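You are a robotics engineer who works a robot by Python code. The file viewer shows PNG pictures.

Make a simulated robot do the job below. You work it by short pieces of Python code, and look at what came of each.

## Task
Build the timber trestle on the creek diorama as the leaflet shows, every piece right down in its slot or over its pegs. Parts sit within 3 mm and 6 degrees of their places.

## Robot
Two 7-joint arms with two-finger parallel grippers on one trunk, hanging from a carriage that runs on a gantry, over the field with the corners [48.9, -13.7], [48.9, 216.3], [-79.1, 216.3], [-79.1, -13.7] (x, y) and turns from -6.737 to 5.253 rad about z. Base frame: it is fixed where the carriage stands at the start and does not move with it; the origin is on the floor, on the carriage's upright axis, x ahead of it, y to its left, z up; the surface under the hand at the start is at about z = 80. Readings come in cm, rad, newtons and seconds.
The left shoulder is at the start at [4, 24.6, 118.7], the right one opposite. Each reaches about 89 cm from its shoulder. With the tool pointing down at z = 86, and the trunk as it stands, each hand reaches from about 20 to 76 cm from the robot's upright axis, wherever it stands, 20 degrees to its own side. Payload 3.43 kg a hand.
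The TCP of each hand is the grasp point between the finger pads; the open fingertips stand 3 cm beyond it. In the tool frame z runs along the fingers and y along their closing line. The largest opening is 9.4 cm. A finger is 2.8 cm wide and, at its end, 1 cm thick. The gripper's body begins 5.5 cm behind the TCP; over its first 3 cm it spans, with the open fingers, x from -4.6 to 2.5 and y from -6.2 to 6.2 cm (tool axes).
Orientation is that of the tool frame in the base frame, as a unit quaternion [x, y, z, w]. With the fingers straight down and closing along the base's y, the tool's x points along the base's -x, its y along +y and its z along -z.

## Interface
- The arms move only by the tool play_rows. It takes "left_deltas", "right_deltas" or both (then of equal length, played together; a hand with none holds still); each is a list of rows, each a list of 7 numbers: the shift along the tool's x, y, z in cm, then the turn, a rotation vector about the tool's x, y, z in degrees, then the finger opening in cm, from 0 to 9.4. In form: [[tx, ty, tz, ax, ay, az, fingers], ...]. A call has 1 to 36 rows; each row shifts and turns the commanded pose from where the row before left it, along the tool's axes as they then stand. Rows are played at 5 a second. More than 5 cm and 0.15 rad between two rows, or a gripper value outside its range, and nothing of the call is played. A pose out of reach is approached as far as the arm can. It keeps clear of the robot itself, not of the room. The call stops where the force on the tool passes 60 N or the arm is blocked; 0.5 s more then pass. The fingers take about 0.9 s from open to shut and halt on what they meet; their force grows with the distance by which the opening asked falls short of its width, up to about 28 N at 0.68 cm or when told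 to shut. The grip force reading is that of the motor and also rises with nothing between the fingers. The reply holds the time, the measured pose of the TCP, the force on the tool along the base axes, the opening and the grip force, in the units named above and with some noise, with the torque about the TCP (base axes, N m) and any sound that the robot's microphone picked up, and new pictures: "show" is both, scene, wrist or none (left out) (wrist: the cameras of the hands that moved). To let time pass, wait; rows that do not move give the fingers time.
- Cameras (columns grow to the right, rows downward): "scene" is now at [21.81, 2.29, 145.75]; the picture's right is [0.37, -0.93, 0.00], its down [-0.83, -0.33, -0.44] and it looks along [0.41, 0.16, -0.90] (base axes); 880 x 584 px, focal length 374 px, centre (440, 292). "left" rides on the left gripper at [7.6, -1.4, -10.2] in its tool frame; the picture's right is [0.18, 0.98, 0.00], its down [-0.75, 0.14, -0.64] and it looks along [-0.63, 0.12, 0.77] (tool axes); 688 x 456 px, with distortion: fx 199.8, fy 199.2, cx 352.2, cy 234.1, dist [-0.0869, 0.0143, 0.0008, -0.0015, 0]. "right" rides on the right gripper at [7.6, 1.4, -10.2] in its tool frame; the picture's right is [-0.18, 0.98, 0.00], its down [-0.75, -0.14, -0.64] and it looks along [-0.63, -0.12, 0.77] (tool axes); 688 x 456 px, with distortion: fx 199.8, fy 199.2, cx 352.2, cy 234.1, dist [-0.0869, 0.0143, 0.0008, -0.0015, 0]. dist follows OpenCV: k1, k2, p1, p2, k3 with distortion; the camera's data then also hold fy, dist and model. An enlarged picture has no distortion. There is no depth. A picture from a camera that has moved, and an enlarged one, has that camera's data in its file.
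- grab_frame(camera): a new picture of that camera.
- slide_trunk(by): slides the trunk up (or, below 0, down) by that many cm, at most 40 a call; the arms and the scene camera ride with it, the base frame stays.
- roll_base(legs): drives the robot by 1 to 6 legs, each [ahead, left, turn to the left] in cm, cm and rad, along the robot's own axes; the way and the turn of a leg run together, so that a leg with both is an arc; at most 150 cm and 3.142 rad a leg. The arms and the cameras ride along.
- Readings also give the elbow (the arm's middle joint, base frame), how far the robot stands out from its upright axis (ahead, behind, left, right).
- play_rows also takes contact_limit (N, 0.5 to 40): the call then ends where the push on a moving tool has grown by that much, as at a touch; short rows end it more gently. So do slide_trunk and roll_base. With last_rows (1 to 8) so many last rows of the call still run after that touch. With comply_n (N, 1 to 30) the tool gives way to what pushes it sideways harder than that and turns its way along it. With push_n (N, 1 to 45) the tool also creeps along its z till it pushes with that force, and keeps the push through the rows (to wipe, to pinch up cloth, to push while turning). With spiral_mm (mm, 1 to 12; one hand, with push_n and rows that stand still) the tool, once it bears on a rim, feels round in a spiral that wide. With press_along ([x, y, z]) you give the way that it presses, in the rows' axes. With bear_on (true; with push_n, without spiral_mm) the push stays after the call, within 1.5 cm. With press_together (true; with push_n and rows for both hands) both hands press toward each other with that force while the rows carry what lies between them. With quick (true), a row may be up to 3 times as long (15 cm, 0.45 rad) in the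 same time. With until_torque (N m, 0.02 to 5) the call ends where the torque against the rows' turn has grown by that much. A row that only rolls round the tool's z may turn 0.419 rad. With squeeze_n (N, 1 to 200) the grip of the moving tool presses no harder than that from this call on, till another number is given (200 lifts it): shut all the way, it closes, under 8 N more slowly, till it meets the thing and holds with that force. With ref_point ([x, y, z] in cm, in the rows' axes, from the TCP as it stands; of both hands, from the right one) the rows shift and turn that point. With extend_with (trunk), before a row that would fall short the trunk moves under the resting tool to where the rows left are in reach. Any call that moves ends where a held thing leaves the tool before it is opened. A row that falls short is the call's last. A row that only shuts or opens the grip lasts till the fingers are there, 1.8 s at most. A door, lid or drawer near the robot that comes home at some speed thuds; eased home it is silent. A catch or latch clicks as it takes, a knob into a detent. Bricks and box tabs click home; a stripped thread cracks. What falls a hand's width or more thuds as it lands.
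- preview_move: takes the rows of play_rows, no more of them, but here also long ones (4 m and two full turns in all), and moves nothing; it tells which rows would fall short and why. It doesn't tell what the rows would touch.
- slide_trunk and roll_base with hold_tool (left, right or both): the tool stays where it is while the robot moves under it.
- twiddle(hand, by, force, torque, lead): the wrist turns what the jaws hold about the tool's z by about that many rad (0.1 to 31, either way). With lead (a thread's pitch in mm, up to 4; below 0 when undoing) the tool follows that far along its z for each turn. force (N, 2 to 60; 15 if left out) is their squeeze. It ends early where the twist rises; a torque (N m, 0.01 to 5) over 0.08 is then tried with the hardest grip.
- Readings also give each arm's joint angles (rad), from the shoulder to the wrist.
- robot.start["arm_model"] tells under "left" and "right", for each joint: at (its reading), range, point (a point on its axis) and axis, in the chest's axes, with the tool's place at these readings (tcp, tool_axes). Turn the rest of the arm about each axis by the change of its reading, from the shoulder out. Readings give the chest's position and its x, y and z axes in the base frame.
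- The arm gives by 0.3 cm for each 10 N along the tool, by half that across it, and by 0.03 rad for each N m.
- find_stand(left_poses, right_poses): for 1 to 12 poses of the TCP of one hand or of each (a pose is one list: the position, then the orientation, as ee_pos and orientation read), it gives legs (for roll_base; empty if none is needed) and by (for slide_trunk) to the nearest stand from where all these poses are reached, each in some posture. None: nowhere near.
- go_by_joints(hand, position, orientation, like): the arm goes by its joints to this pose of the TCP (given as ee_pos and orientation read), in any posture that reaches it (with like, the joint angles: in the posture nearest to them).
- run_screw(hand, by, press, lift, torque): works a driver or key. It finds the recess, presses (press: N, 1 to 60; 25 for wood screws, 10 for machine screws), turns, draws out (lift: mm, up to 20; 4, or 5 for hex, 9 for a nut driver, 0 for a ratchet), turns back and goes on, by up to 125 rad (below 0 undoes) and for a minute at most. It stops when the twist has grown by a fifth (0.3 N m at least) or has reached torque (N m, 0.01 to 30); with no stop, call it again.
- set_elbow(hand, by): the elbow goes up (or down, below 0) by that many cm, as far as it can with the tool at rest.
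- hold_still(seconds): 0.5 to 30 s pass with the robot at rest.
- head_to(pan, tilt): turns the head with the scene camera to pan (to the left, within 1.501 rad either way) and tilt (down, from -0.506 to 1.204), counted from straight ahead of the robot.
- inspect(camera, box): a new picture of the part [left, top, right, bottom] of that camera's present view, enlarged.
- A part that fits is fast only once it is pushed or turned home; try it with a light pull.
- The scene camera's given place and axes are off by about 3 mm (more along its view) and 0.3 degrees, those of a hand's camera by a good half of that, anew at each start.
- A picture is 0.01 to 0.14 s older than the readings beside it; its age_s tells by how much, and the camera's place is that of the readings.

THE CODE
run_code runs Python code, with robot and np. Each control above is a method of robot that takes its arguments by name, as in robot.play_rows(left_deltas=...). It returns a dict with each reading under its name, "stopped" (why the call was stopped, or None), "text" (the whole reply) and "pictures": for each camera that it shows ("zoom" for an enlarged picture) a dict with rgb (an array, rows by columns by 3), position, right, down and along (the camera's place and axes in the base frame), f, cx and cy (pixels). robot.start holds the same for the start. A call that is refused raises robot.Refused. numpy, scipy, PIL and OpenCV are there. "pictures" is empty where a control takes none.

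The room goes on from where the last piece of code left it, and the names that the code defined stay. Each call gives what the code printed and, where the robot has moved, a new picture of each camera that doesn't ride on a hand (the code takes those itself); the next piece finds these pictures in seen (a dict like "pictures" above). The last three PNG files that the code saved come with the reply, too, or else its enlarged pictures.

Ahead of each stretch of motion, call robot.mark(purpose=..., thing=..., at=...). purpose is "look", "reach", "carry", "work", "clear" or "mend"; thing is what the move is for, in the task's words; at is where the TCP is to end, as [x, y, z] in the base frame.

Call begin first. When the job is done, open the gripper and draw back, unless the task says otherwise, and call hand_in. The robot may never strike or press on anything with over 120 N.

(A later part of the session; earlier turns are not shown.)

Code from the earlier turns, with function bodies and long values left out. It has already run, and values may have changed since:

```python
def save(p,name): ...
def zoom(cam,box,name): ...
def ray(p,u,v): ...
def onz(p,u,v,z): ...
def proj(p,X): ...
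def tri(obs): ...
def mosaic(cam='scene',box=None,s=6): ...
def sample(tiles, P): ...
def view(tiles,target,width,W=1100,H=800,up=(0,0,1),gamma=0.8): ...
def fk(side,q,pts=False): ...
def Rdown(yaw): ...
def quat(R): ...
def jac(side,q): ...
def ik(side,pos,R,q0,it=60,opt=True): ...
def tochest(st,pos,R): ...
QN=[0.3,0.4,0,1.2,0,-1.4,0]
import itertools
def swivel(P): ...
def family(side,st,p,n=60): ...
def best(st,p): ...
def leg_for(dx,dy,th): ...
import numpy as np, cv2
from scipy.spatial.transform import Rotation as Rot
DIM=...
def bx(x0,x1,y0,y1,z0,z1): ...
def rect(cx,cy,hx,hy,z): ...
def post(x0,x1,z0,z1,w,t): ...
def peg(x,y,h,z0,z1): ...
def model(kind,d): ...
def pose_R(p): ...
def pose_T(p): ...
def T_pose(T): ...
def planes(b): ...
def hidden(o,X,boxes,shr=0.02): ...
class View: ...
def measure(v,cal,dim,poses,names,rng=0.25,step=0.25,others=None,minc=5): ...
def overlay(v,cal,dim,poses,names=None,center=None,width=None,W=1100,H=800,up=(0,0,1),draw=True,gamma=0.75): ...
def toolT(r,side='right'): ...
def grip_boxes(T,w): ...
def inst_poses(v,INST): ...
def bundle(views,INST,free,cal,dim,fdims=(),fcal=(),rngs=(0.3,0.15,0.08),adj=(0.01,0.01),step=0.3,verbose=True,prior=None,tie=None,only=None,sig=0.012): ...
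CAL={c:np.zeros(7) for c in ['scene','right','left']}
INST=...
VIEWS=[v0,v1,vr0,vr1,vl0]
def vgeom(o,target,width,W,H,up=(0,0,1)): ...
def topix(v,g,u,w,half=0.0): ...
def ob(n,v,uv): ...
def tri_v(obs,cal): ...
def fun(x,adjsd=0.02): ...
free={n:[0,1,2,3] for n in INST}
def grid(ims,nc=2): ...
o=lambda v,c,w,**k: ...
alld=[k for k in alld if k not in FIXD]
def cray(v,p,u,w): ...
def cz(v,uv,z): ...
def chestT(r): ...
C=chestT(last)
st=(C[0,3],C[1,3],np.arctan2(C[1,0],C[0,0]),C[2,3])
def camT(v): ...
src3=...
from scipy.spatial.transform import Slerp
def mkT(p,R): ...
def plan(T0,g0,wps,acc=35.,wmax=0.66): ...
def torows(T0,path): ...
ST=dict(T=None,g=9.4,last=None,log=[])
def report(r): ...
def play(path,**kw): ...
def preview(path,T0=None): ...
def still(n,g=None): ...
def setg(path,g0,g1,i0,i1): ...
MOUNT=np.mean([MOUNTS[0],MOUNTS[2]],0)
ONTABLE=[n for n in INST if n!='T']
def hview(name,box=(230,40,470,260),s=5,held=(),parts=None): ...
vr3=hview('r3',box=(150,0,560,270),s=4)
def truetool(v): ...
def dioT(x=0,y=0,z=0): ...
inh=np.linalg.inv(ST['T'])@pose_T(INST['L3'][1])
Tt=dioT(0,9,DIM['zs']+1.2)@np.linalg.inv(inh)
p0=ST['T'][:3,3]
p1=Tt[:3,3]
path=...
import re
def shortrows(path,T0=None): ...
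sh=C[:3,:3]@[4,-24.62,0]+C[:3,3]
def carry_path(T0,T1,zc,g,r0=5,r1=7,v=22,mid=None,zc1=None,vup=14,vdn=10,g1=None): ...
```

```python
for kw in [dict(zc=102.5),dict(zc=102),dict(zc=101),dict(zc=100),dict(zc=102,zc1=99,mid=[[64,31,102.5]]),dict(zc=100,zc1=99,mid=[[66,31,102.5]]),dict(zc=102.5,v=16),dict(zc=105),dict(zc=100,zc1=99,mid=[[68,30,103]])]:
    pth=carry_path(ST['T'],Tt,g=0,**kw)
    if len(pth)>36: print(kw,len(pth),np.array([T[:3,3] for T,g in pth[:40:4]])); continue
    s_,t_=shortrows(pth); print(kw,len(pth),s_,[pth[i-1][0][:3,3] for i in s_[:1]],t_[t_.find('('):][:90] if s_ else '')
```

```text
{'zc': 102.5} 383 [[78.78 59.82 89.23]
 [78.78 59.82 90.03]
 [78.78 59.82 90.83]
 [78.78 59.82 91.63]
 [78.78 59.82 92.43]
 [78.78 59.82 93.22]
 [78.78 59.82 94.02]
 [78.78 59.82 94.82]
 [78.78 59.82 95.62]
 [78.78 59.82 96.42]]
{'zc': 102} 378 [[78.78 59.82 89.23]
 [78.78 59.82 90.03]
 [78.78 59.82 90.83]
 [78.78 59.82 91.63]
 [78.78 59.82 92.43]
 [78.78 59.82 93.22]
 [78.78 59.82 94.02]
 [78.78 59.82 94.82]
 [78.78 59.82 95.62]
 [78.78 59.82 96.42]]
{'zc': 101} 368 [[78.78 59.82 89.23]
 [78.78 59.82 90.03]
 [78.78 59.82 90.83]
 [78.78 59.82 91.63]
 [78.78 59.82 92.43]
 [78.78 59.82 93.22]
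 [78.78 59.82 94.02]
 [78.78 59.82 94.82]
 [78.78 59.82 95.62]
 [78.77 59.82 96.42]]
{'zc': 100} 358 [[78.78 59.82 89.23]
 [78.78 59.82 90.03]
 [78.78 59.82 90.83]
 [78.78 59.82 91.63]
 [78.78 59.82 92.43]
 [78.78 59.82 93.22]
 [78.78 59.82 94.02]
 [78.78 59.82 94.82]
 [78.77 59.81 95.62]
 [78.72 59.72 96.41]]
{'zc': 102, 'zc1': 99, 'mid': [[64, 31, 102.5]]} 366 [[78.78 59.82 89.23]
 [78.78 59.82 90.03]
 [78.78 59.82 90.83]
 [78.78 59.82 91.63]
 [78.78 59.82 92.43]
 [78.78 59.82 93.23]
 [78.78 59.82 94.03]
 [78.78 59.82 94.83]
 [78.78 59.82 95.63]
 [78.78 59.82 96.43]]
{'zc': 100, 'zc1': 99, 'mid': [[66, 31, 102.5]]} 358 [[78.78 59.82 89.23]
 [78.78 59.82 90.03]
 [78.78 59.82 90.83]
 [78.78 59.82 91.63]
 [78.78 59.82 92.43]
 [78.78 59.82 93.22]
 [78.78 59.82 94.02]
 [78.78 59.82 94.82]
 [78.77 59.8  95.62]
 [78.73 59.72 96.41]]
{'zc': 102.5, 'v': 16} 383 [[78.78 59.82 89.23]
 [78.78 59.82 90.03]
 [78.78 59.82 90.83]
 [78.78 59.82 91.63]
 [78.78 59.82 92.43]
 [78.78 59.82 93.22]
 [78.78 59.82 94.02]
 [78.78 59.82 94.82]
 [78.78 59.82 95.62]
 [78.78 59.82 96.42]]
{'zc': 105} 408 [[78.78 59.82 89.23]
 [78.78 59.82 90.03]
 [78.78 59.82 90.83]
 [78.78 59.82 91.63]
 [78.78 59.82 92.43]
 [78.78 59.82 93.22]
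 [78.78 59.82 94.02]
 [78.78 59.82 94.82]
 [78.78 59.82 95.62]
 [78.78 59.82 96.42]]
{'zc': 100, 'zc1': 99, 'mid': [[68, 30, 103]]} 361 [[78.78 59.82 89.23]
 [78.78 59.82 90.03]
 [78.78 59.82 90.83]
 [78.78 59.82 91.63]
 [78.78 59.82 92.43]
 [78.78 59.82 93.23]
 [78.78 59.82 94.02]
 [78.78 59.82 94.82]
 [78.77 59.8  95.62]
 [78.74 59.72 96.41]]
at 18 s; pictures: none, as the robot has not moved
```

```python
src3=src3.replace("v=np.array([w.get('v',22.) for w in wps])[seg]","v=np.array([w.get('v',22.) for w in wps],float)[seg]")
exec(src3[:src3.index('def torows')])
for kw in [dict(zc=102.5),dict(zc=102),dict(zc=101),dict(zc=100),dict(zc=102,zc1=99,mid=[[64,31,102.5]]),dict(zc=100,zc1=99,mid=[[66,31,102.5]]),dict(zc=102.5,v=16),dict(zc=105),dict(zc=100,zc1=99,mid=[[68,30,103]])]:
    pth=carry_path(ST['T'],Tt,g=0,**kw)
    s_,t_=shortrows(pth); print(kw,len(pth),s_,[pth[i-1][0][:3,3] for i in s_[:1]],t_[t_.find('('):][:90] if s_ else '')
```

```text
{'zc': 102.5} 25 [13, 14, 15, 16, 17, 18, 19] [array([ 64.16,  33.09, 102.5 ])] (row 13: the arm would meet the robot's body; short by 3.2 cm and 0.017 rad; another postu
{'zc': 102} 24 [13, 14, 15, 16, 17, 18] [array([ 63.16,  31.26, 102.  ])] (row 13: the arm would meet the robot's body; short by 4.4 cm and 0.017 rad; another postu
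{'zc': 101} 23 [] [] 
{'zc': 100} 23 [] [] 
{'zc': 102, 'zc1': 99, 'mid': [[64, 31, 102.5]]} 23 [12, 13, 14, 15, 16, 17, 18] [array([ 66.19,  35.37, 102.32])] (row 12: the arm would meet the robot's body; short by 0.9 cm and 0.0 rad; another posture
{'zc': 100, 'zc1': 99, 'mid': [[66, 31, 102.5]]} 22 [12, 13, 14, 15, 16, 17] [array([ 65.67,  31.36, 101.96])] (row 12: the arm would meet the robot's body; short by 3.2 cm and 0.017 rad; another postu
{'zc': 102.5, 'v': 16} 29 [] [] 
{'zc': 105} 27 [13, 14, 15, 16, 17, 18, 19] [array([ 65.84,  36.16, 105.  ])] (row 13: the arm would meet the robot's body; short by 4.4 cm and 0.017 rad; another postu
{'zc': 100, 'zc1': 99, 'mid': [[68, 30, 103]]} 23 [12, 13, 14, 15, 16, 17, 18] [array([ 68.33,  32.39, 102.41])] (row 12: the arm would meet the robot's body; short by 2.1 cm and 0.017 rad; another postu
at 18 s; pictures: scene
```

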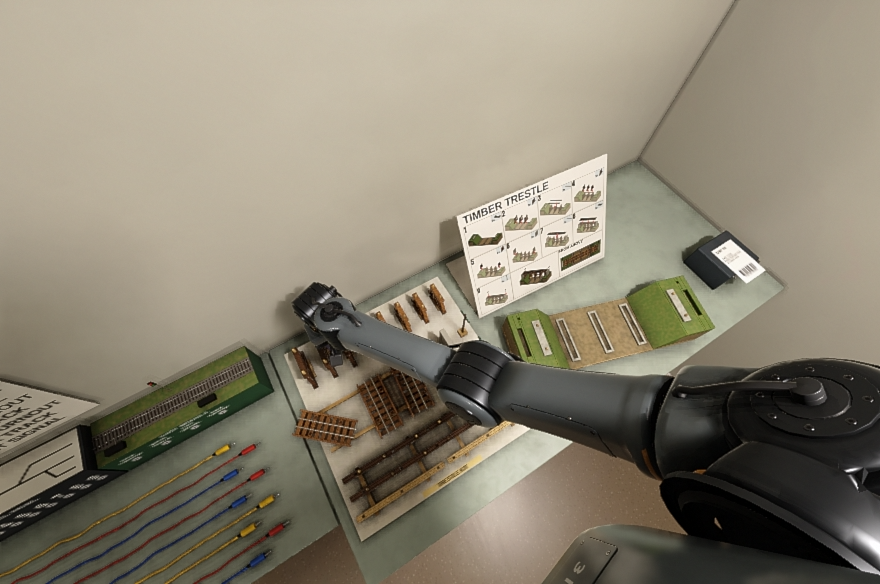

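```python
SH=np.array([28.64,32.81])
def lean(path,deg,c=(63,32),rad=24,zmin=98):
    out=[]
    for T,g in path:
        p=T[:3,3]; d=np.linalg.norm(p[:2]-c); w=np.cos(np.pi/2*min(1,d/rad))**2
        u=p[:2]-SH; u/=np.linalg.norm(u); ax=np.array([u[1],-u[0],0])
        out.append((mkT(p,Rot.from_rotvec(ax*np.radians(deg*w)).as_matrix()@T[:3,:3]),g))
    return out
for kw,dg in [(dict(zc=103,v=v),dg) for v in (14,17,20) for dg in (0,6,10)]+[(dict(zc=104,v=17),10)]:
    pth=lean(carry_path(ST['T'],Tt,g=0,**kw),dg,c=(62,29),rad=21)
    s_,t_=shortrows(pth); print(kw,dg,len(pth),s_,[pth[i-1][0][:3,3] for i in s_[:1]],t_[t_.find('('):][:90] if s_ else '',pth[15][0][:3,2])
```

```text
{'zc': 103, 'v': 14} 0 31 [15, 16, 17, 18, 19, 20, 21, 22, 23, 24] [array([ 65.87,  36.21, 103.  ])] (row 15: the arm would meet the robot's body; short by 0.7 cm and 0.0 rad; another posture [ 0.  0. -1.]
{'zc': 103, 'v': 14} 6 31 [16, 18, 19, 20, 21, 22, 23, 24] [array([ 64.52,  33.76, 103.  ])] (row 16: the arm would meet the robot's body; short by 1.0 cm and 0.0 rad; another posture [ 0.09  0.   -1.  ]
{'zc': 103, 'v': 14} 10 31 [20, 21, 22, 23, 24] [array([ 59.16,  23.95, 103.  ])] (row 20: the arm would meet the robot's body; short by 2.0 cm and 0.017 rad; another postu [ 0.15  0.   -0.99]
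{'zc': 103, 'v': 17} 0 28 [14, 15, 16, 17, 18, 19, 20, 21] [array([ 65.16,  34.92, 103.  ])] (row 14: the arm would meet the robot's body; short by 2.1 cm and 0.017 rad; another postu [ 0.  0. -1.]
{'zc': 103, 'v': 17} 6 28 [16, 17, 18, 19, 20, 21] [array([ 61.92,  29.  , 103.  ])] (row 16: the arm would meet the robot's body; short by 3.2 cm and 0.017 rad; another postu [ 0.1  -0.01 -0.99]
{'zc': 103, 'v': 17} 10 28 [18, 19, 20, 21] [array([ 58.69,  23.08, 103.  ])] (row 18: the arm would meet the robot's body; short by 3.4 cm and 0.035 rad; another postu [ 0.17 -0.02 -0.98]
{'zc': 103, 'v': 20} 0 26 [] []  [ 0.  0. -1.]
{'zc': 103, 'v': 20} 6 26 [] []  [ 0.09 -0.02 -1.  ]
{'zc': 103, 'v': 20} 10 26 [] []  [ 0.14 -0.04 -0.99]
{'zc': 104, 'v': 17} 10 29 [17, 18, 19, 20, 21, 22] [array([ 61.02,  27.34, 104.  ])] (row 17: the arm would meet the robot's body; short by 1.0 cm and 0.0 rad; another posture [ 0.17 -0.01 -0.99]
at 18 s; pictures: scene
```

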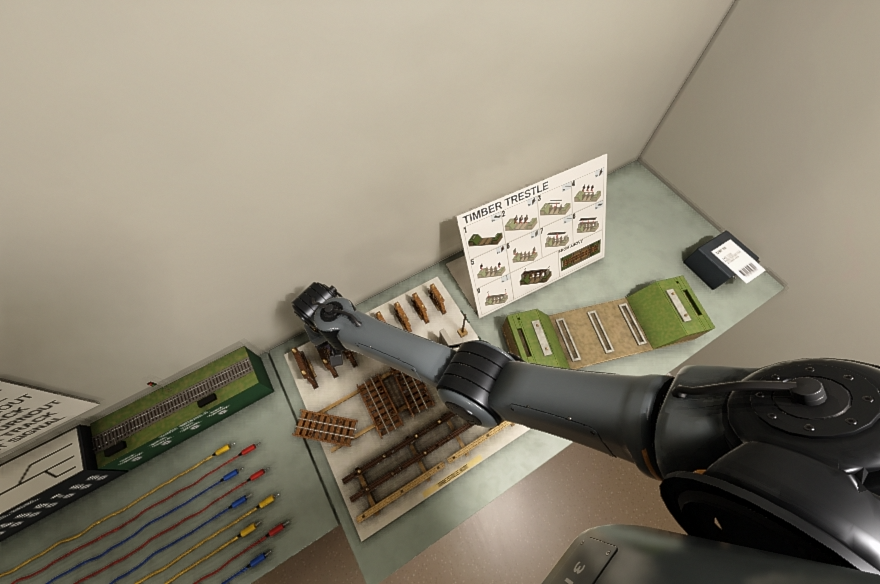

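```python
print(ST['last']['right_elbow'],ST['last']['chest position'])
q=np.array(ST['last']['right_joint angles']); print('swivel',swivel(fk('right',q,True)[2]))
def sim(path,q,C):
    Ci=np.linalg.inv(C); out=[]
    for T,g in path:
        Tc=Ci@T; q,e,m,P=ik('right',Tc[:3,3],Tc[:3,:3],q,8,opt=False); out.append((q.copy(),e,swivel(P),P[3]))
    return out
pth=carry_path(ST['T'],Tt,g=0,zc=103,v=17)
for (T,g),(qq,e,sw,el) in list(zip(pth,sim(pth,q,C)))[8:24]: print(T[:3,3],qq,round(e,2),round(sw),el)
for z,x in [(96,52),(98,52),(100,52),(96,46),(99,58),(101,58)]:
    pth=plan(ST['T'],0,[dict(p=[78.8,59.8,z],r=3),dict(p=[x,35,z],r=10),dict(p=[51.8,10.4,z],r=3),dict(p=[51.8,10.4,92])])
    s_,t_=shortrows(pth); print(z,x,len(pth),s_,[pth[i-1][0][:3,3] for i in s_[:1]],t_[t_.find('('):][:60] if s_ else '')
for yw in (-40,40):
  for v in (14,17):
    pth=plan(ST['T'],0,[dict(p=[78.8,59.8,103],r=3),dict(p=[66,36,103],R=Rdown(yw),v=v),dict(p=[51.8,10.4,103],r=3,v=v),dict(p=[51.8,10.4,96])])
    s_,t_=shortrows(pth); print(yw,v,len(pth),s_,[pth[i-1][0][:3,3] for i in s_[:1]],t_[t_.find('('):][:60] if s_ else '')
```

```text
[48.78, 44.65, 120.65] [19.67, 56.08, 145.59]
swivel -6.354717928112666
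[ 73.26  49.73 103.  ] [ 0.29  0.01 -0.24  1.6   0.24 -1.89  0.28] 0.0 4 [ 16.64 -24.06 -31.58]
[ 71.64  46.77 103.  ] [ 0.22  0.04 -0.21  1.69  0.25 -1.91  0.25] 0.0 4 [ 14.41 -25.29 -32.39]
[ 70.02  43.81 103.  ] [ 0.15  0.06 -0.16  1.78  0.25 -1.93  0.22] 0.0 5 [ 12.17 -26.32 -32.98]
[ 68.4   40.85 103.  ] [ 0.08  0.08 -0.1   1.85  0.26 -1.94  0.19] 0.0 5 [  9.95 -27.14 -33.41]
[ 66.78  37.89 103.  ] [ 0.02  0.1  -0.04  1.92  0.26 -1.95  0.14] 0.0 6 [  7.77 -27.73 -33.67]
[ 65.16  34.92 103.  ] [-0.04  0.1   0.03  1.98  0.27 -1.95  0.09] 0.0 7 [  5.68 -28.06 -33.81]
[ 63.54  31.96 103.  ] [-0.1   0.09  0.11  2.03  0.28 -1.95  0.03] 0.0 7 [  3.75 -28.14 -33.84]
[ 61.92  29.   103.  ] [-0.15  0.08  0.19  2.07  0.29 -1.95 -0.04] 0.0 8 [  2.03 -27.97 -33.8 ]
[ 60.3   26.04 103.  ] [-0.19  0.06  0.28  2.1   0.3  -1.95 -0.12] 0.0 8 [  0.6  -27.61 -33.72]
[ 58.69  23.08 103.  ] [-0.22  0.04  0.37  2.13  0.31 -1.95 -0.21] 0.0 9 [ -0.49 -27.11 -33.63]
[ 57.07  20.12 103.  ] [-0.24  0.02  0.47  2.14  0.33 -1.95 -0.3 ] 0.0 9 [ -1.21 -26.59 -33.56]
[ 55.45  17.16 103.  ] [-0.24 -0.    0.57  2.14  0.34 -1.95 -0.39] 0.0 10 [ -1.57 -26.14 -33.53]
[ 53.84  14.22 102.68] [-0.24 -0.02  0.67  2.12  0.36 -1.94 -0.49] 0.0 10 [ -1.6  -25.75 -33.54]
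[ 52.67  12.07 101.38] [-0.23 -0.04  0.74  2.08  0.37 -1.91 -0.57] 0.0 9 [ -1.39 -25.21 -33.59]
[52.11 11.05 99.78] [-0.21 -0.06  0.78  2.04  0.37 -1.86 -0.62] 0.0 9 [ -1.07 -24.64 -33.64]
[51.83 10.54 97.89] [-0.2  -0.08  0.8   1.99  0.38 -1.81 -0.66] 0.0 7 [ -0.68 -24.01 -33.7 ]
96 52 21 [] [] 
98 52 22 [] [] 
100 52 23 [13, 14, 15, 16, 17, 18, 19] [array([ 54.3 ,  35.22, 100.  ])] (row 13: the arm would meet the robot's body; short by 2.2 c
96 46 22 [] [] 
99 58 22 [] [] 
101 58 23 [12, 13, 14, 15, 16, 17, 18, 19] [array([ 60.44,  37.1 , 101.  ])] (row 12: the arm would meet the robot's body; short by 3.0 c
-40 14 29 [22, 23, 24, 25] [array([ 56.61,  19.07, 103.  ])] (row 22: the arm would meet the robot's body; short by 2.5 c
-40 17 26 [19, 20, 21, 22] [array([ 57.23,  20.19, 103.  ])] (row 19: the arm would meet the robot's body; short by 2.3 c
40 14 29 [] [] 
40 17 26 [] []
at 18 s; pictures: scene
```

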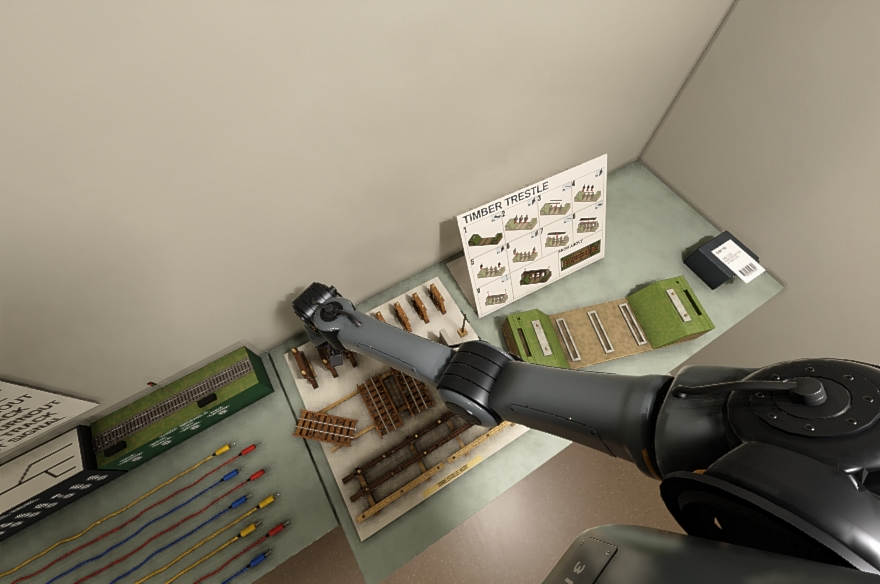

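```python
def clearance(path,name,inh,skip=(),margin=3):
    # smallest vertical gap from the held part's corners/edges to things below
    kind=INST[name][0]; E=model(kind,DIM)[0]; pts=np.concatenate([np.linspace(e[0],e[1],max(2,int(np.linalg.norm(e[1]-e[0])/0.5))) for e in E])
    boxes=[]
    for n in ONTABLE:
        if n==name or n in skip: continue
        T=pose_T(INST[n][1]); 
        for b in model(INST[n][0],DIM)[1]: boxes.append((n,np.linalg.inv(T),b.min(0),b.max(0)+[0,0,0.45 if np.ptp(b[:,0])<0.6 and INST[n][0]!='P' else 0]))
    out=[]
    Ts=[ST['T']]+[T for T,g in path]
    for i in range(1,len(Ts)):
        best=(99,'')
        for a in (0.33,0.67,1):
            T=Ts[i].copy(); T[:3,3]=Ts[i-1][:3,3]*(1-a)+a*Ts[i][:3,3]; W=T@inh; X=pts@W[:3,:3].T+W[:3,3]
            for n,Ti,lo,hi in boxes:
                L=X@Ti[:3,:3].T+Ti[:3,3]; d=np.linalg.norm(np.maximum(0,np.maximum(lo-L,L-hi)),axis=1).min()
                if d<best[0]: best=(d,n)
        out.append('%.1f%s'%best)
    return ' '.join(out)
pth=carry_path(ST['T'],Tt,g=0,zc=101,zc1=99.3,mid=[[64.2,32,103.6]],v=19,r0=4,r1=5)
pth=lean(pth,9,c=(62,29),rad=22)
for (T,g),(qq,e,sw,el) in list(zip(pth,sim(pth,q,C)))[5:22]: print(T[:3,3],qq,round(e,2))
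print(clearance(pth,'L3',inh)); preview(pth)
```

```text
[ 77.47  57.32 101.13] [ 0.48 -0.11 -0.29  1.25  0.23 -1.74  0.32] 0.0
[ 75.84  54.21 101.52] [ 0.4  -0.06 -0.28  1.39  0.23 -1.8   0.3 ] 0.0
[ 74.11  50.93 101.83] [ 0.32 -0.02 -0.25  1.52  0.24 -1.84  0.28] 0.0
[ 72.39  47.64 102.14] [ 0.24  0.02 -0.21  1.64  0.24 -1.88  0.26] 0.0
[ 70.67  44.35 102.45] [ 0.16  0.05 -0.16  1.75  0.25 -1.89  0.23] 0.0
[ 68.95  41.06 102.75] [ 0.07  0.08 -0.1   1.86  0.25 -1.89  0.18] 0.0
[ 67.21  37.78 102.99] [-0.02  0.08 -0.03  1.96  0.26 -1.86  0.13] 0.0
[ 65.45  34.5  103.04] [-0.1   0.08  0.05  2.04  0.27 -1.82  0.07] 0.0
[ 63.66  31.23 102.92] [-0.18  0.06  0.13  2.1   0.28 -1.79 -0.  ] 0.0
[ 61.86  27.99 102.62] [-0.23  0.03  0.23  2.14  0.29 -1.77 -0.08] 0.0
[ 60.03  24.77 102.15] [-0.26 -0.    0.32  2.15  0.3  -1.77 -0.17] 0.0
[ 58.2   21.59 101.53] [-0.27 -0.03  0.42  2.15  0.31 -1.79 -0.26] 0.0
[ 56.37  18.41 100.89] [-0.26 -0.06  0.53  2.12  0.31 -1.81 -0.36] 0.0
[ 54.54  15.23 100.26] [-0.24 -0.07  0.65  2.09  0.32 -1.84 -0.47] 0.0
[52.93 12.45 99.22] [-0.21 -0.08  0.75  2.04  0.33 -1.83 -0.56] 0.0
[52.16 11.11 97.66] [-0.2  -0.1   0.8   1.99  0.33 -1.8  -0.62] 0.0
[51.83 10.53 95.83] [-0.18 -0.11  0.83  1.94  0.33 -1.75 -0.65] 0.0
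4.0L2 4.0L2 4.0L2 4.0L2 4.6L2 5.3U1 5.1U1 5.4U1 5.0W1 4.3W1 4.2W1 4.4W2 2.8P2 1.5P1 1.6P1 4.4P1 4.0dio 2.5dio 2.5dio 2.7dio 1.4dio 1.1dio 1.5dio 1.4dio 0.7dio
25 rows: every row is in reach
at 18 s; pictures: scene
```

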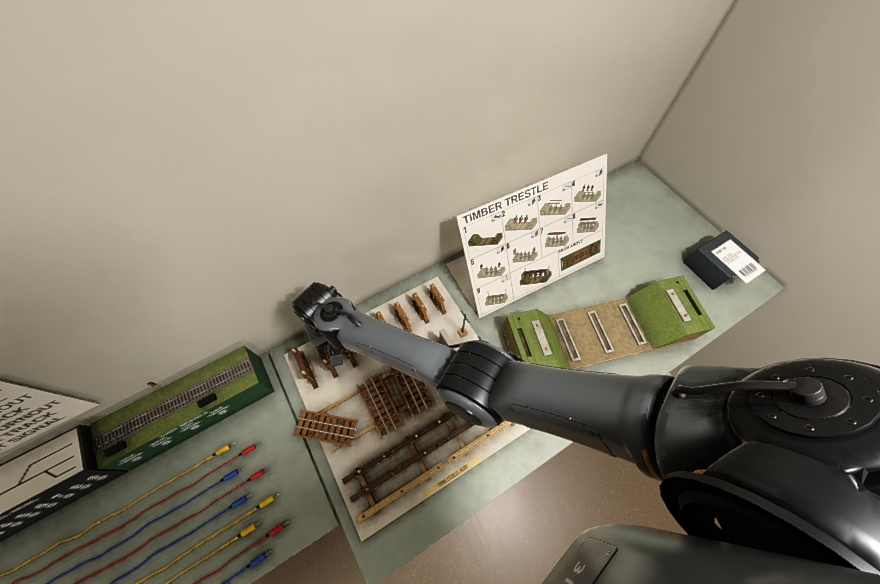

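```python
r=play(still(1,0.0),squeeze_n=22)
if 0.8<r['right_grip_width']<1.4:
    pth=lean(carry_path(ST['T'],Tt,g=0,zc=101,zc1=99.3,mid=[[64.2,32,103.6]],v=19,r0=4,r1=5),9,c=(63.5,31.5),rad=24)
    s_,t_=shortrows(pth); print(s_)
    if not s_:
        robot.mark(purpose='carry',thing='first lower bent',at=[float(x) for x in (Tt[:3,3]-[0,0,1.85])])
        r=play(pth)
        ONTABLE.remove('L3')
        INST['hL3']=['L',T_pose(inh)]
        vh=hview('h1',box=(200,20,510,270),s=5,held=['hL3'])
        save(overlay(vh,CAL,DIM,inst_poses(vh,INST),center=Tt[:3,3]-[1,0,6],width=22,W=1300,H=1200,up=(0.95,-0.3,0)),'a.png')
```

```text
t=19.0 stop=None pos=[78.73 59.92 89.15] err=[-0.05  0.1   0.08] rot=[-0.   -0.11  0.09] F=[-0.3  0.8 -0.8] M=[-0.01  0.01 -0.01] w=1.12 gf=18.0 q=[ 0.63 -0.2  -0.2   0.65  0.16 -1.3   0.35]
   | right_mean force: [-0.01, 0.02, -0.1]
   | right joints allow a turn about the tool's z of: [3.316, -4.363]
[]
t=26.2 stop=None pos=[51.68 10.61 91.25] err=[-0.08  0.2  -0.13] rot=[-0.11  0.02  0.29] F=[-0.8 -0.9 -0.5] M=[ 0.04  0.01 -0.02] w=1.12 gf=17.7 q=[ 0.71  1.5  -1.71  1.8  -0.6  -0.25  2.25]
   | right joints allow a turn about the tool's z of: [0.698, -5.236]
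at 26 s; pictures: scene, a.png
```

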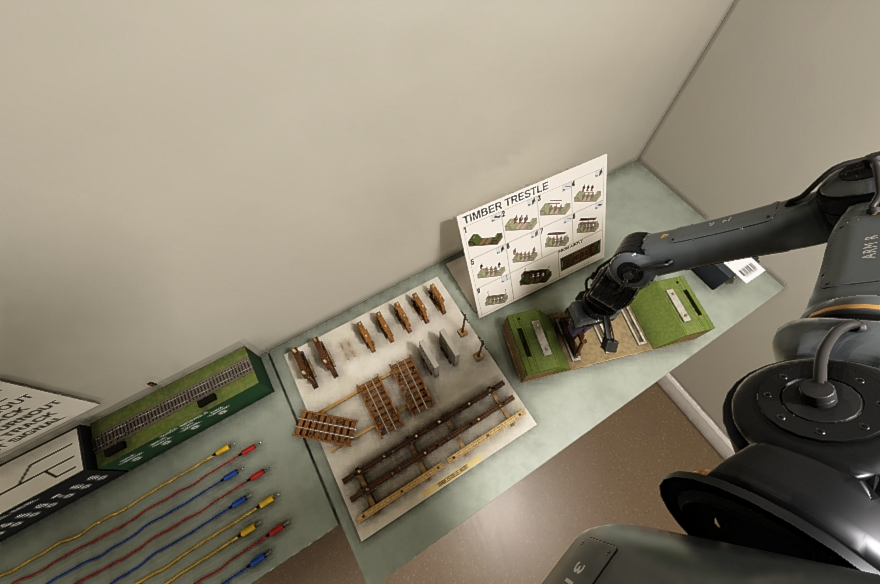

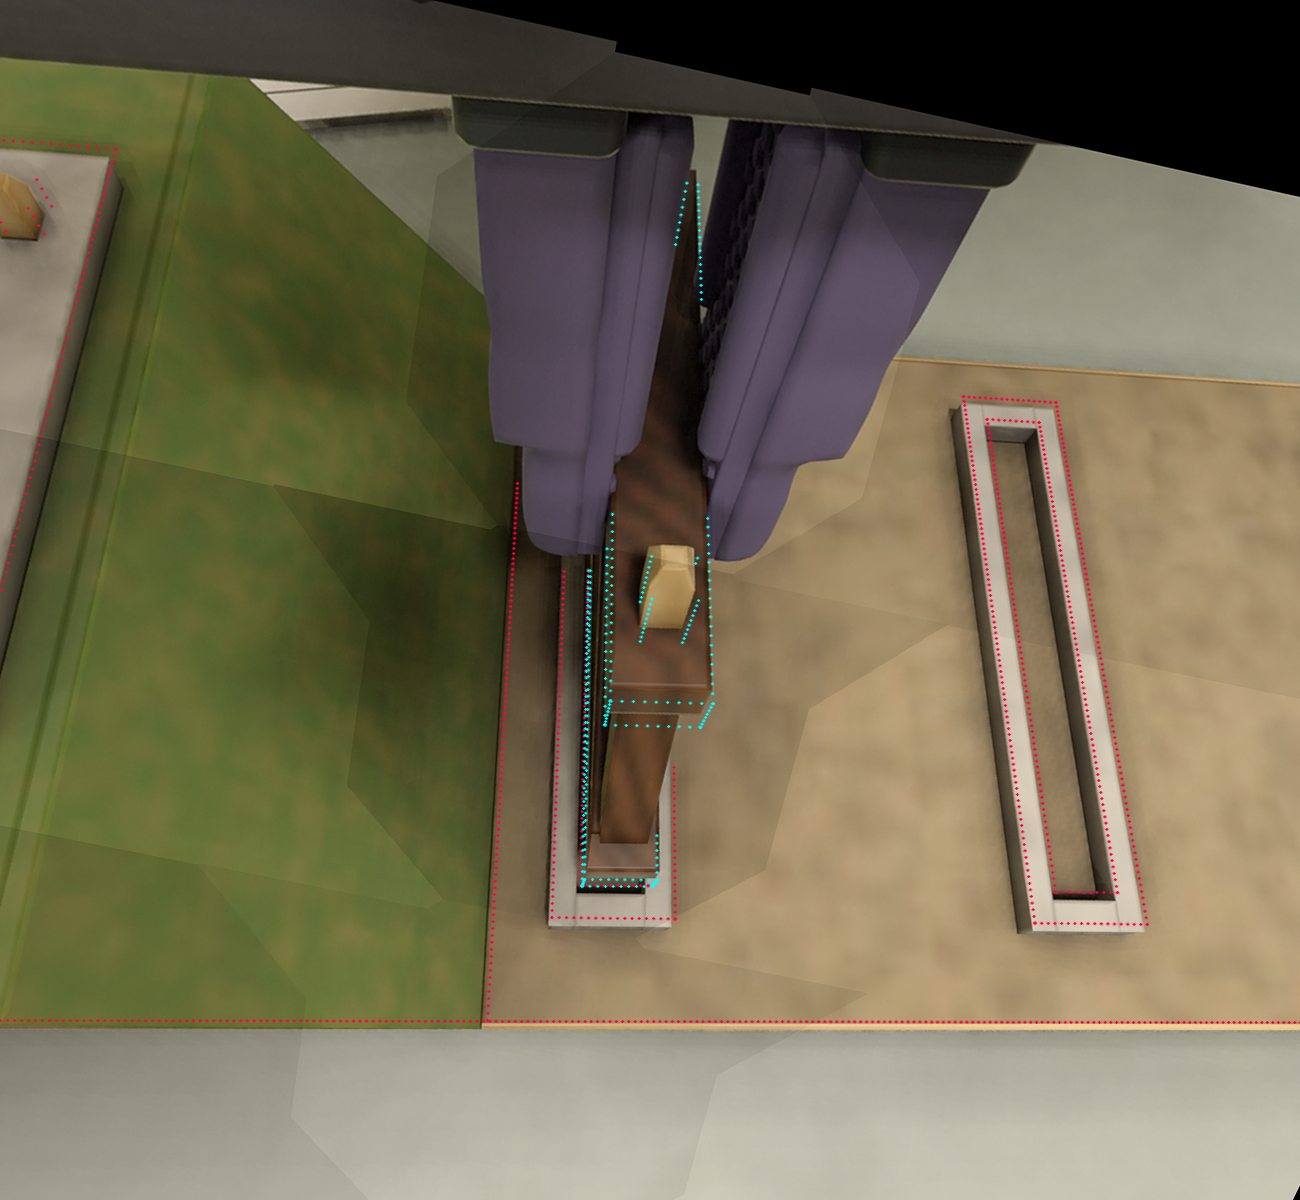

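```python
def grip_boxes(T,w,full=False):
    B=[bx(-4.7,2.6,-6.4,6.4,-16,-5.5)]
    for s in (-1,1):
        B.append(bx(-1.45,1.45,*sorted([s*(w/2-.02),s*(w/2+1.2)]),-1,3.1)); B.append(bx(-1.6,1.6,*sorted([s*(w/2-.12),s*(w/2+2.2)]),-6,1.0))
    if full: B+=[bx(2,11,-1.5,4.5,-16,-8),bx(-5,5,-5,5,-30,-14)]
    return [b@T[:3,:3].T+T[:3,3] for b in B]
def sview(name,center,rad,tool=None,w=None):
    S=robot.grab_frame(camera='scene')['pictures']['scene']
    c=np.array(center,float); uv=proj(S,c+np.array(list(itertools.product((-1,1),repeat=3)))*np.array(rad))
    lo=np.maximum(uv.min(0),0); hi=np.minimum(uv.max(0),[880,584]); m=(lo+hi)/2; h=np.maximum((hi-lo)/2,[71,46.5])
    v=View(mosaic('scene',[max(0,m[0]-h[0]),max(0,m[1]-h[1]),min(880,m[0]+h[0]),min(584,m[1]+h[1])]),'scene',name)
    v.parts=list(ONTABLE); v.occ=grip_boxes(toolT(ST['last']) if tool is None else tool,w or ST['last']['right_grip_width'],True); v.adjsd=(0.03,0.03); return v
def relerr(T,Tt):
    e=np.linalg.inv(Tt)@T; return np.r_[e[:3,3],np.degrees(Rot.from_matrix(e[:3,:3]).as_rotvec())]
vs=sview('s2',dioT(0,0,6)[:3,3],(12,26,5))
INST['cur']=['L',T_pose(vh.tool@inh)]; INST['cur'][1][0]+=0.1
for v in (vh,vs): v.held=[]; v.parts=['dio','cur']
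vh.occ=grip_boxes(vh.tool,1.12); vh.adjsd=(0.2,0.3)
sd=bundle([vh,vs],INST,{'cur':range(6)},CAL,DIM,rngs=(0.3,0.15,0.08,0.05),adj=(0.03,0.03),step=0.15)
print(vh.adj,vs.adj,relerr(pose_T(INST['cur'][1]),dioT(0,9,DIM['zs'])),[round(sd[('p','cur',i)],3) for i in range(6)])
save(overlay(vh,CAL,DIM,inst_poses(vh,INST),center=Tt[:3,3]-[2,0,6],width=14,W=1000,H=1200,up=(0.95,-0.3,0)),'a.png')
save(overlay(vs,CAL,DIM,inst_poses(vs,INST),center=Tt[:3,3]-[0,0,5],width=20,W=1200,H=1000),'b.png')
```

```text
0.3 h1:957/0.008 s2:1367/0.007
0.15 h1:942/0.005 s2:1338/0.006
0.08 h1:931/0.005 s2:1291/0.006
0.05 h1:924/0.005 s2:1296/0.006
[-0.04  0.11  0.05  0.08 -0.    0.02] [-0.02  0.01 -0.    0.   -0.    0.  ] [-0.09 -0.03  1.15 -0.61  1.48  0.14] [np.float64(0.012), np.float64(0.011), np.float64(0.029), np.float64(0.115), np.float64(0.078), np.float64(0.142)]
at 26 s; pictures: a.png, b.png
```

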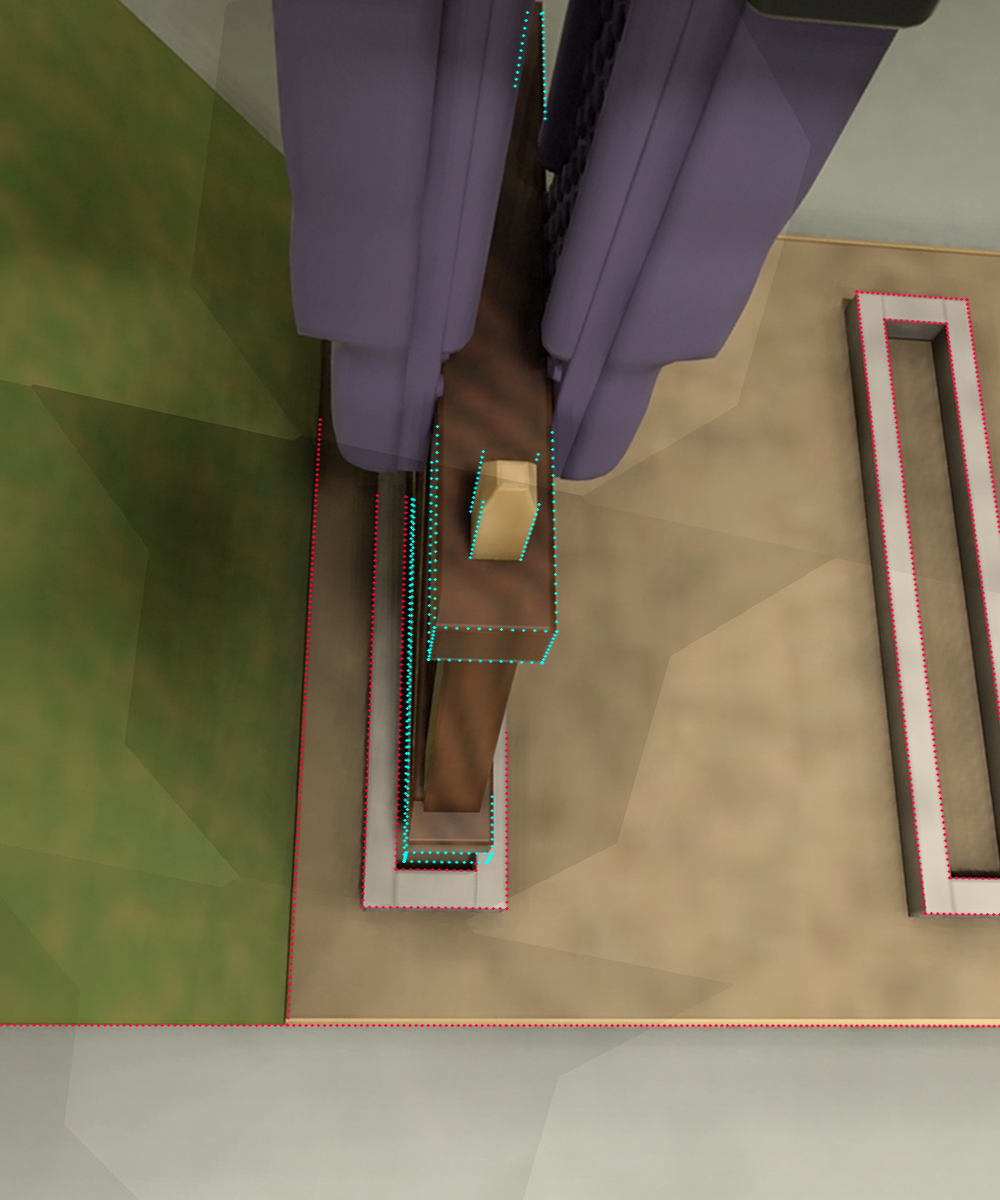

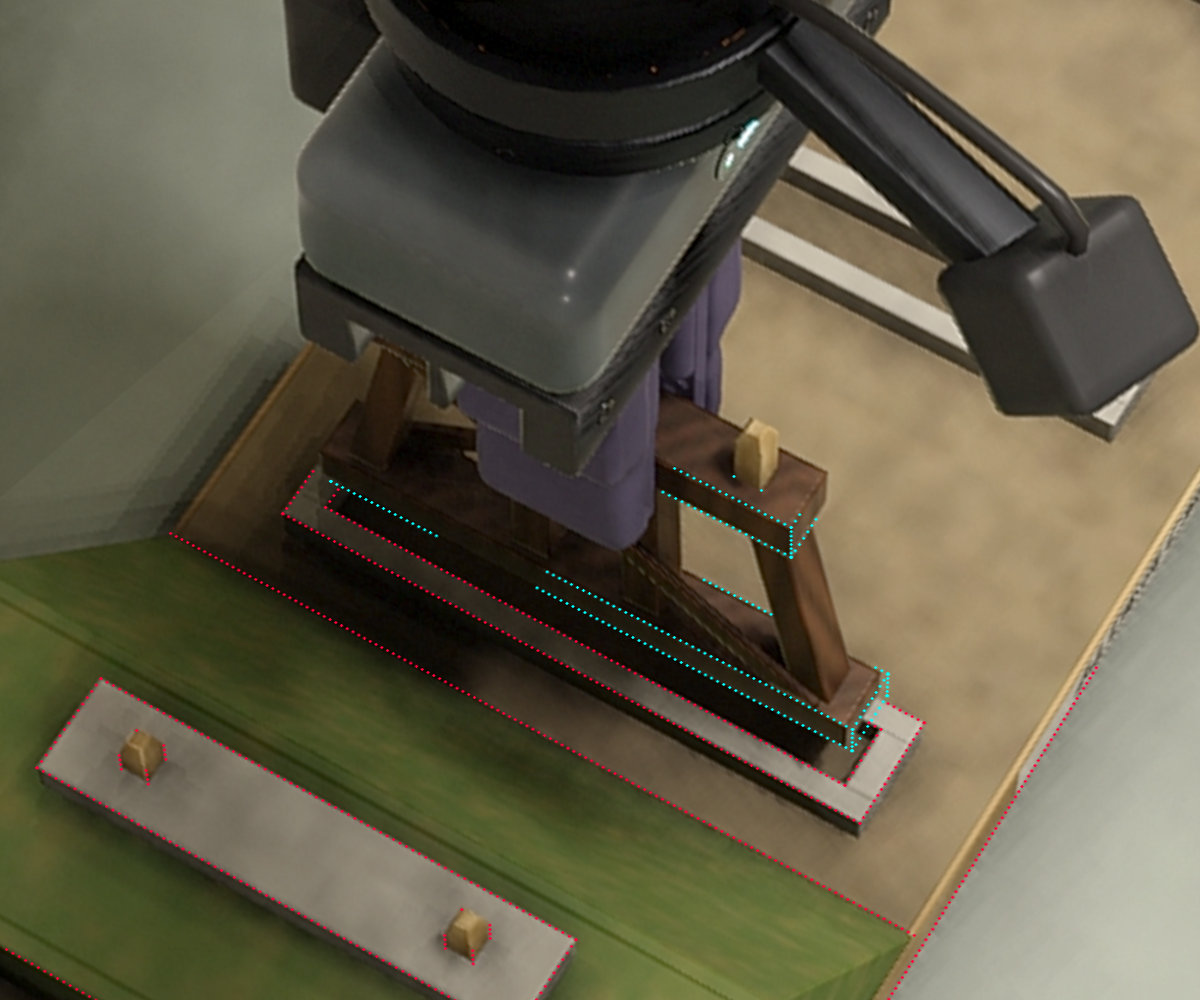

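```python
def grip_boxes(T,w,full=False):
    h=max(4.9,w/2+1.6); B=[bx(-2.6,2.5,-h,h,-14,-5.5),bx(-4.7,0,-4,4,-18,-6.5)]
    for s in (-1,1):
        B.append(bx(-1.45,1.45,*sorted([s*(w/2+.02),s*(w/2+1.2)]),-1,3.1)); B.append(bx(-1.6,1.6,*sorted([s*(w/2-.1),s*(w/2+2.1)]),-6,0.9))
    if full: B+=[bx(5.5,11,-1.5,4.5,-15,-8.5),bx(2,8,-.5,3,-19,-13),bx(-5,5,-5,5,-30,-14)]
    return [b@T[:3,:3].T+T[:3,3] for b in B]
def score(views,name):
    tot=[]
    for v in views:
        P=inst_poses(v,INST); m=measure(v,CAL,DIM,P,[name],rng=0.05,step=0.1).get(name)
        if m is None: tot.append(0); continue
        E=model(INST[name][0],DIM)[0][m['ei']]; T=P[name][1]; X=(E[:,0]+(E[:,1]-E[:,0])*m['t'][:,None])@T[:3,:3].T+T[:3,3]
        r=((v.proj(X,CAL)[0]-m['uv'])*m['n']).sum(1)/m['ppc']; tot.append((m['w']*np.exp(-.5*(r/0.02)**2)).sum())
    return np.array(tot)
def fitpart(views,name,p0,offs=None,dof=range(6),psd=(.3,.3,.3,.7,.7,.5),verbose=True):
    res=[]; T0=pose_T(p0)
    for o in offs or [(0,0,0),(.15,0,0),(-.15,0,0),(0,.15,0),(0,-.15,0)]:
        INST[name][1]=T_pose(T0@mkT(o,np.eye(3)))
        sd=bundle(views,INST,{name:dof},CAL,DIM,rngs=(0.12,0.07,0.04),adj=None,step=0.12,verbose=False,only=[name],prior={name:(p0,psd)})
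        res.append((score(views,name),INST[name][1].copy(),sd))
    res.sort(key=lambda r:-r[0].sum())
    if verbose:
        for s_,p_,_ in res: print('   ',s_.round(0),relerr(pose_T(p_),T0))
    INST[name][1]=res[0][1]; return res[0][2]
vh.occ=grip_boxes(vh.tool,1.12); vs.occ=grip_boxes(toolT(ST['last']),1.12,True)
inh3=np.linalg.inv(truetool(vr3))@pose_T(INST['L3'][1]); inh3[1,3]=0
sd=fitpart([vh,vs],'cur',T_pose(truetool(vh)@inh3))
print(relerr(pose_T(INST['cur'][1]),dioT(0,9,DIM['zs'])),[round(float(sd[('p','cur',i)]),3) for i in range(6)])
save(overlay(vh,CAL,DIM,inst_poses(vh,INST),center=Tt[:3,3]-[3.5,-1.1,5],width=7,W=900,H=1100,up=(0.95,-0.3,0)),'a.png')
save(overlay(vs,CAL,DIM,inst_poses(vs,INST),center=Tt[:3,3]-[0,0,6],width=14,W=1200,H=900),'b.png')
```

```text
[202. 177.] [ 0.01 -0.02  0.09 -0.48  0.19  0.12]
    [198. 178.] [ 0.02 -0.01  0.1  -0.47  0.14  0.16]
    [165. 162.] [-0.04  0.1   0.35 -0.22  0.1  -0.26]
    [106. 166.] [ 0.08 -0.14 -0.17 -0.09  0.31 -0.23]
    [150. 120.] [-0.24 -0.01  0.13 -0.7   0.01 -0.02]
[ 0.06 -0.03  1.2  -0.67  0.27  0.31] [0.008, 0.008, 0.02, 0.087, 0.059, 0.094]
at 26 s; pictures: a.png, b.png
```

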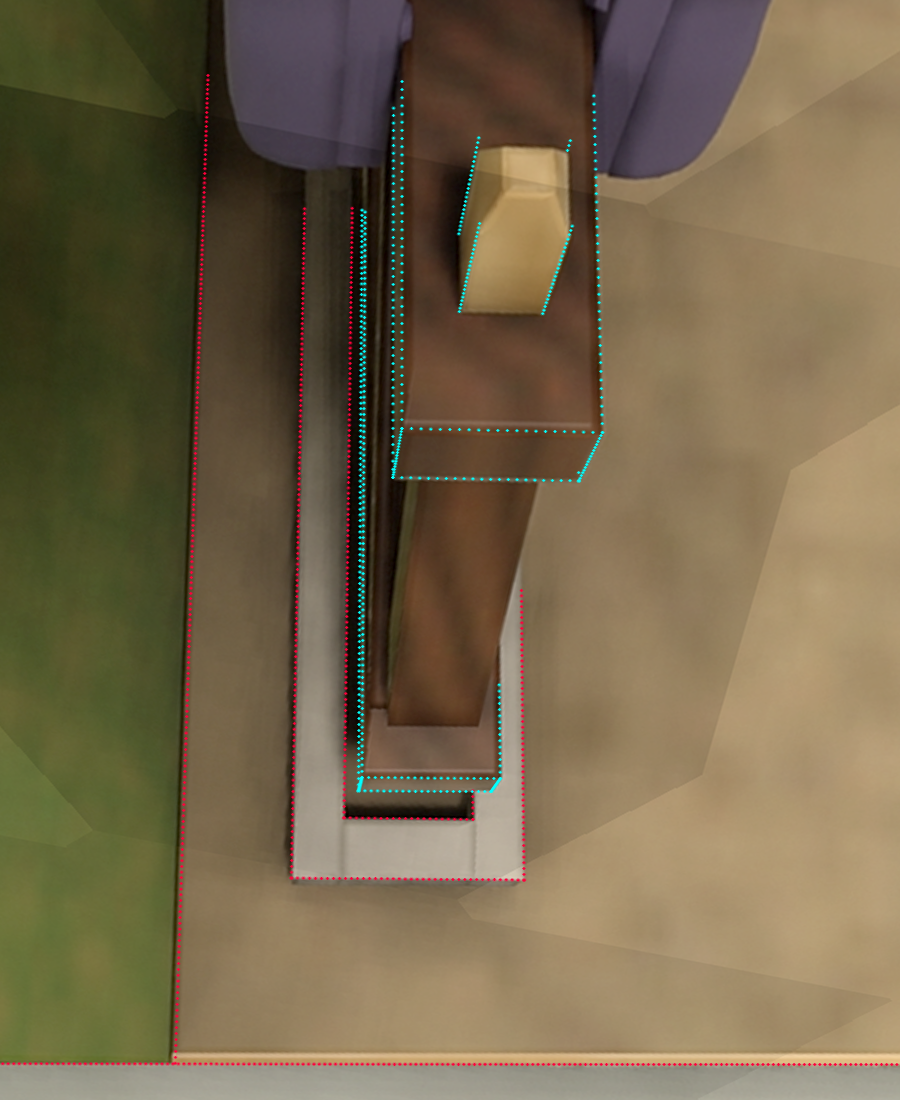

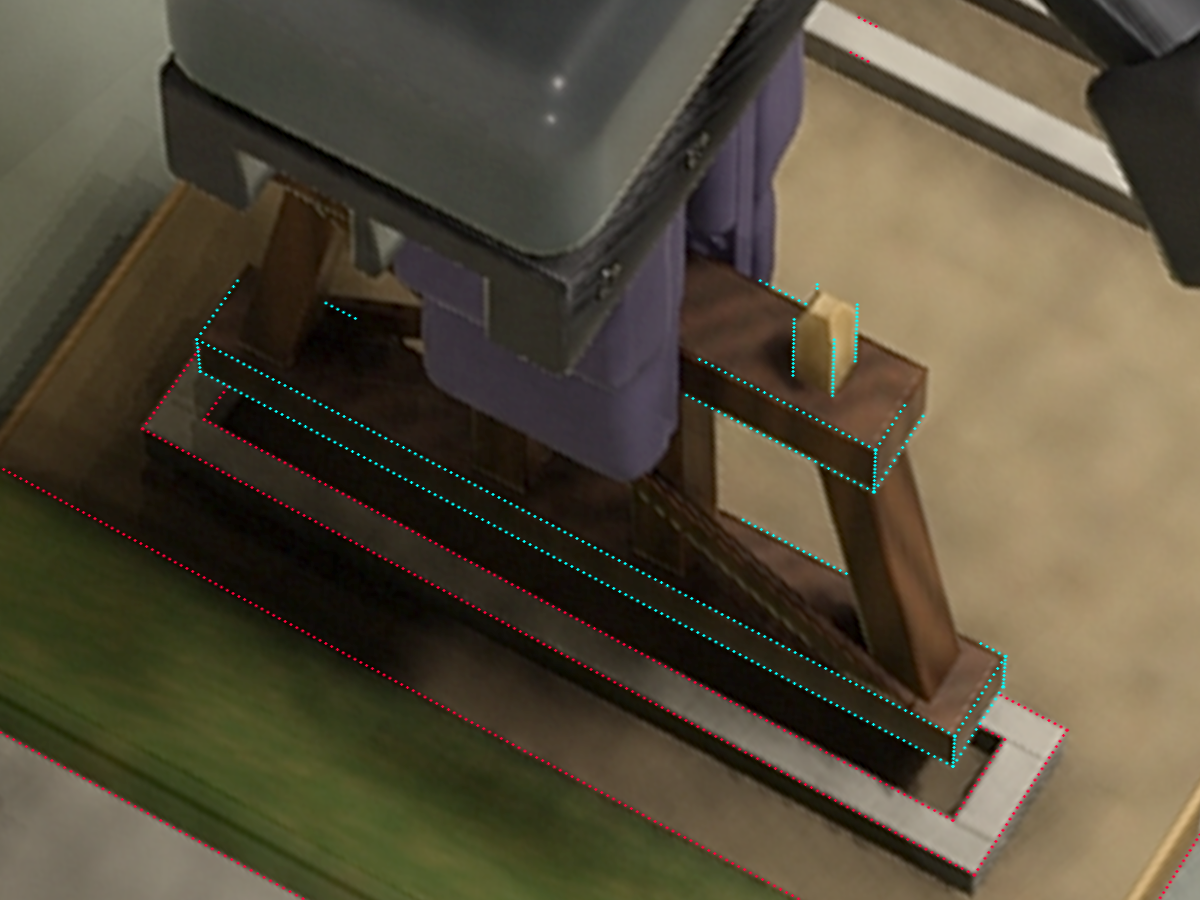

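```python
def insertion(Tcur,Ttgt,zfree,over=0.25,st=0.3,nfix=2):
    """move the tool so that the part (now at Tcur) lines up with Ttgt while sinking zfree, then straight down to Ttgt and over."""
    h=relerr(Tcur,Ttgt)[2]; G=np.linalg.inv(Tcur)@ST['T']; path=[]
    Ta=Ttgt@mkT([0,0,h-zfree],np.eye(3)); sl=Slerp([0,1],Rot.from_matrix([Tcur[:3,:3],Ta[:3,:3]]))
    for i in range(1,nfix+1):
        a=i/nfix; b=min(1,a*1.3); p=Tcur[:3,3]*(1-b)+b*Ta[:3,3]; p[2]=Tcur[2,3]*(1-a)+a*Ta[2,3]; path.append((mkT(p,sl(b).as_matrix())@G,ST['g']))
    n=int(np.ceil((h-zfree+over)/st))
    for z in np.linspace(h-zfree,-over,n+1)[1:]: path.append((Ttgt@mkT([0,0,z],np.eye(3))@G,ST['g']))
    return path
Tseat=dioT(0,9,DIM['zb']+0.12); z0=ST['last']['right_ee_pos'][2]; print('expect z',z0-relerr(pose_T(INST['cur'][1]),Tseat)[2])
pth=insertion(pose_T(INST['cur'][1]),Tseat,0.6)
r=play(pth,contact_limit=6)
```

```text
expect z 89.5117409288475
t=28.3 stop=stopped in row 7 (right hand): the force on the tool changed by as much as was asked; the commanded pose now lies on the row's line, as far along as the tool got pos=[51.69 10.3  89.69] err=[ 0.04 -0.08  0.3 ] rot=[ 0.05 -0.1   0.02] F=[-0.4 -0.5  0.9] M=[-0.03  0.04  0.  ] w=1.12 gf=17.8 q=[ 0.68  1.47 -1.72  1.75 -0.54 -0.23  2.24]
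   | right joints allow a turn about the tool's z of: [0.698, -5.236]
   | stopped in row 7 (right hand): the force on the tool changed by as much as was asked; the commanded pose now lies on the row's line, as far along as the tool got
at 28 s; pictures: scene
```

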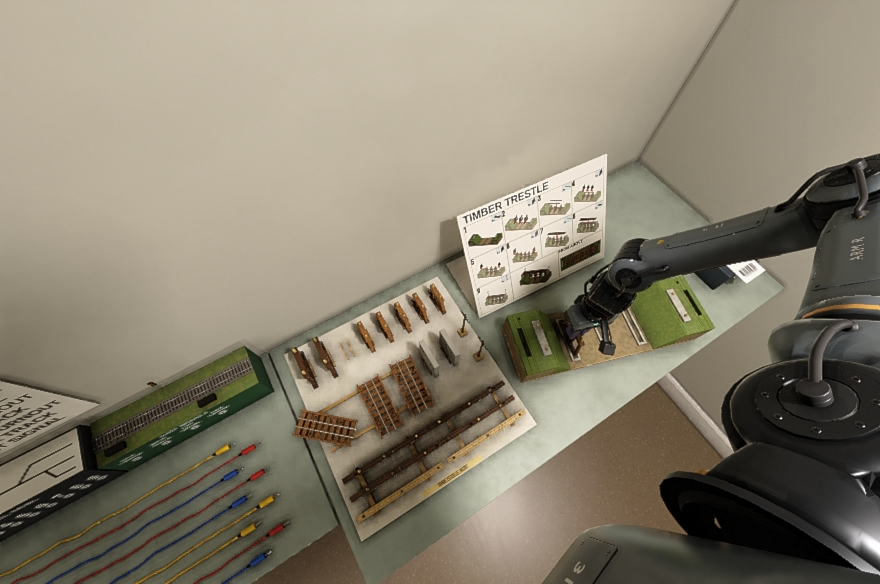

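```python
def look(name,inh,Tt,kind,hbox=(200,20,510,270),rad=(10,14,5),ref=None,psd=(.3,.3,.3,.7,.7,.5),offs=None,dof=range(6),pics=True,hw=12,sw=16,hc=(-3,0,2),sc=(0,0,2)):
    """hand + scene pictures, align them on the fixed things, fit the held part. returns its pose"""
    global vh,vs
    vh=hview(name+'h',box=hbox,s=5); vs=sview(name+'s',Tt[:3,3]+[0,0,3],rad)
    INST['cur']=[kind,T_pose(vh.tool@inh)]; ref=ref or [n for n in ONTABLE if n in PLACED or n=='dio']
    for v in (vh,vs): v.held=[]; v.parts=list(ONTABLE)+['cur']
    vh.adjsd=(0.2,0.3)
    bundle([vh,vs],INST,{},CAL,DIM,rngs=(0.3,0.15,0.08,0.05),adj=(0.03,0.03),step=0.2,only=ref,verbose=False)
    print('adj',vh.adj,vs.adj)
    sd=fitpart([vh,vs],'cur',T_pose(truetool(vh)@inh),offs=offs,psd=psd,dof=dof)
    T=pose_T(INST['cur'][1]); print('err',relerr(T,Tt),'sd',[round(float(x),3) for k,x in sd.items() if k[0]=='p'])
    if pics:
        up=-vh.tool[:3,0]
        a=overlay(vh,CAL,DIM,inst_poses(vh,INST),center=(T@np.r_[hc,1])[:3],width=hw,W=800,H=1000,up=up)
        b=overlay(vs,CAL,DIM,inst_poses(vs,INST),center=(T@np.r_[sc,1])[:3],width=sw,W=1000,H=1000)
        save(dict(rgb=np.hstack([a['rgb'],b['rgb']])),'a.png')
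    return T
PLACED=[]
inh=np.linalg.inv(truetool(vh))@pose_T(INST['cur'][1])
Tc=look('p1',inh,Tseat,'L')
```

```text
adj [-0.09  0.08 -0.07 -0.06 -0.06 -0.01] [-0.    0.01  0.01  0.   -0.    0.  ]
    [208. 141.] [ 0.03 -0.03 -0.02 -0.23 -0.1  -0.01]
    [197. 115.] [ 0.16 -0.02  0.02 -0.23 -1.12  0.26]
    [120. 118.] [ 0.07 -0.12 -0.23  0.36  0.17 -0.62]
    [146.  91.] [-0.14 -0.03  0.01 -0.37  0.09 -0.18]
    [ 98. 131.] [-0.04  0.23  0.16  1.1   0.13  0.16]
err [ 0.04 -0.    0.07  0.03 -0.04 -0.19] sd [0.008, 0.008, 0.022, 0.093, 0.062, 0.09]
at 28 s; pictures: a.png
```

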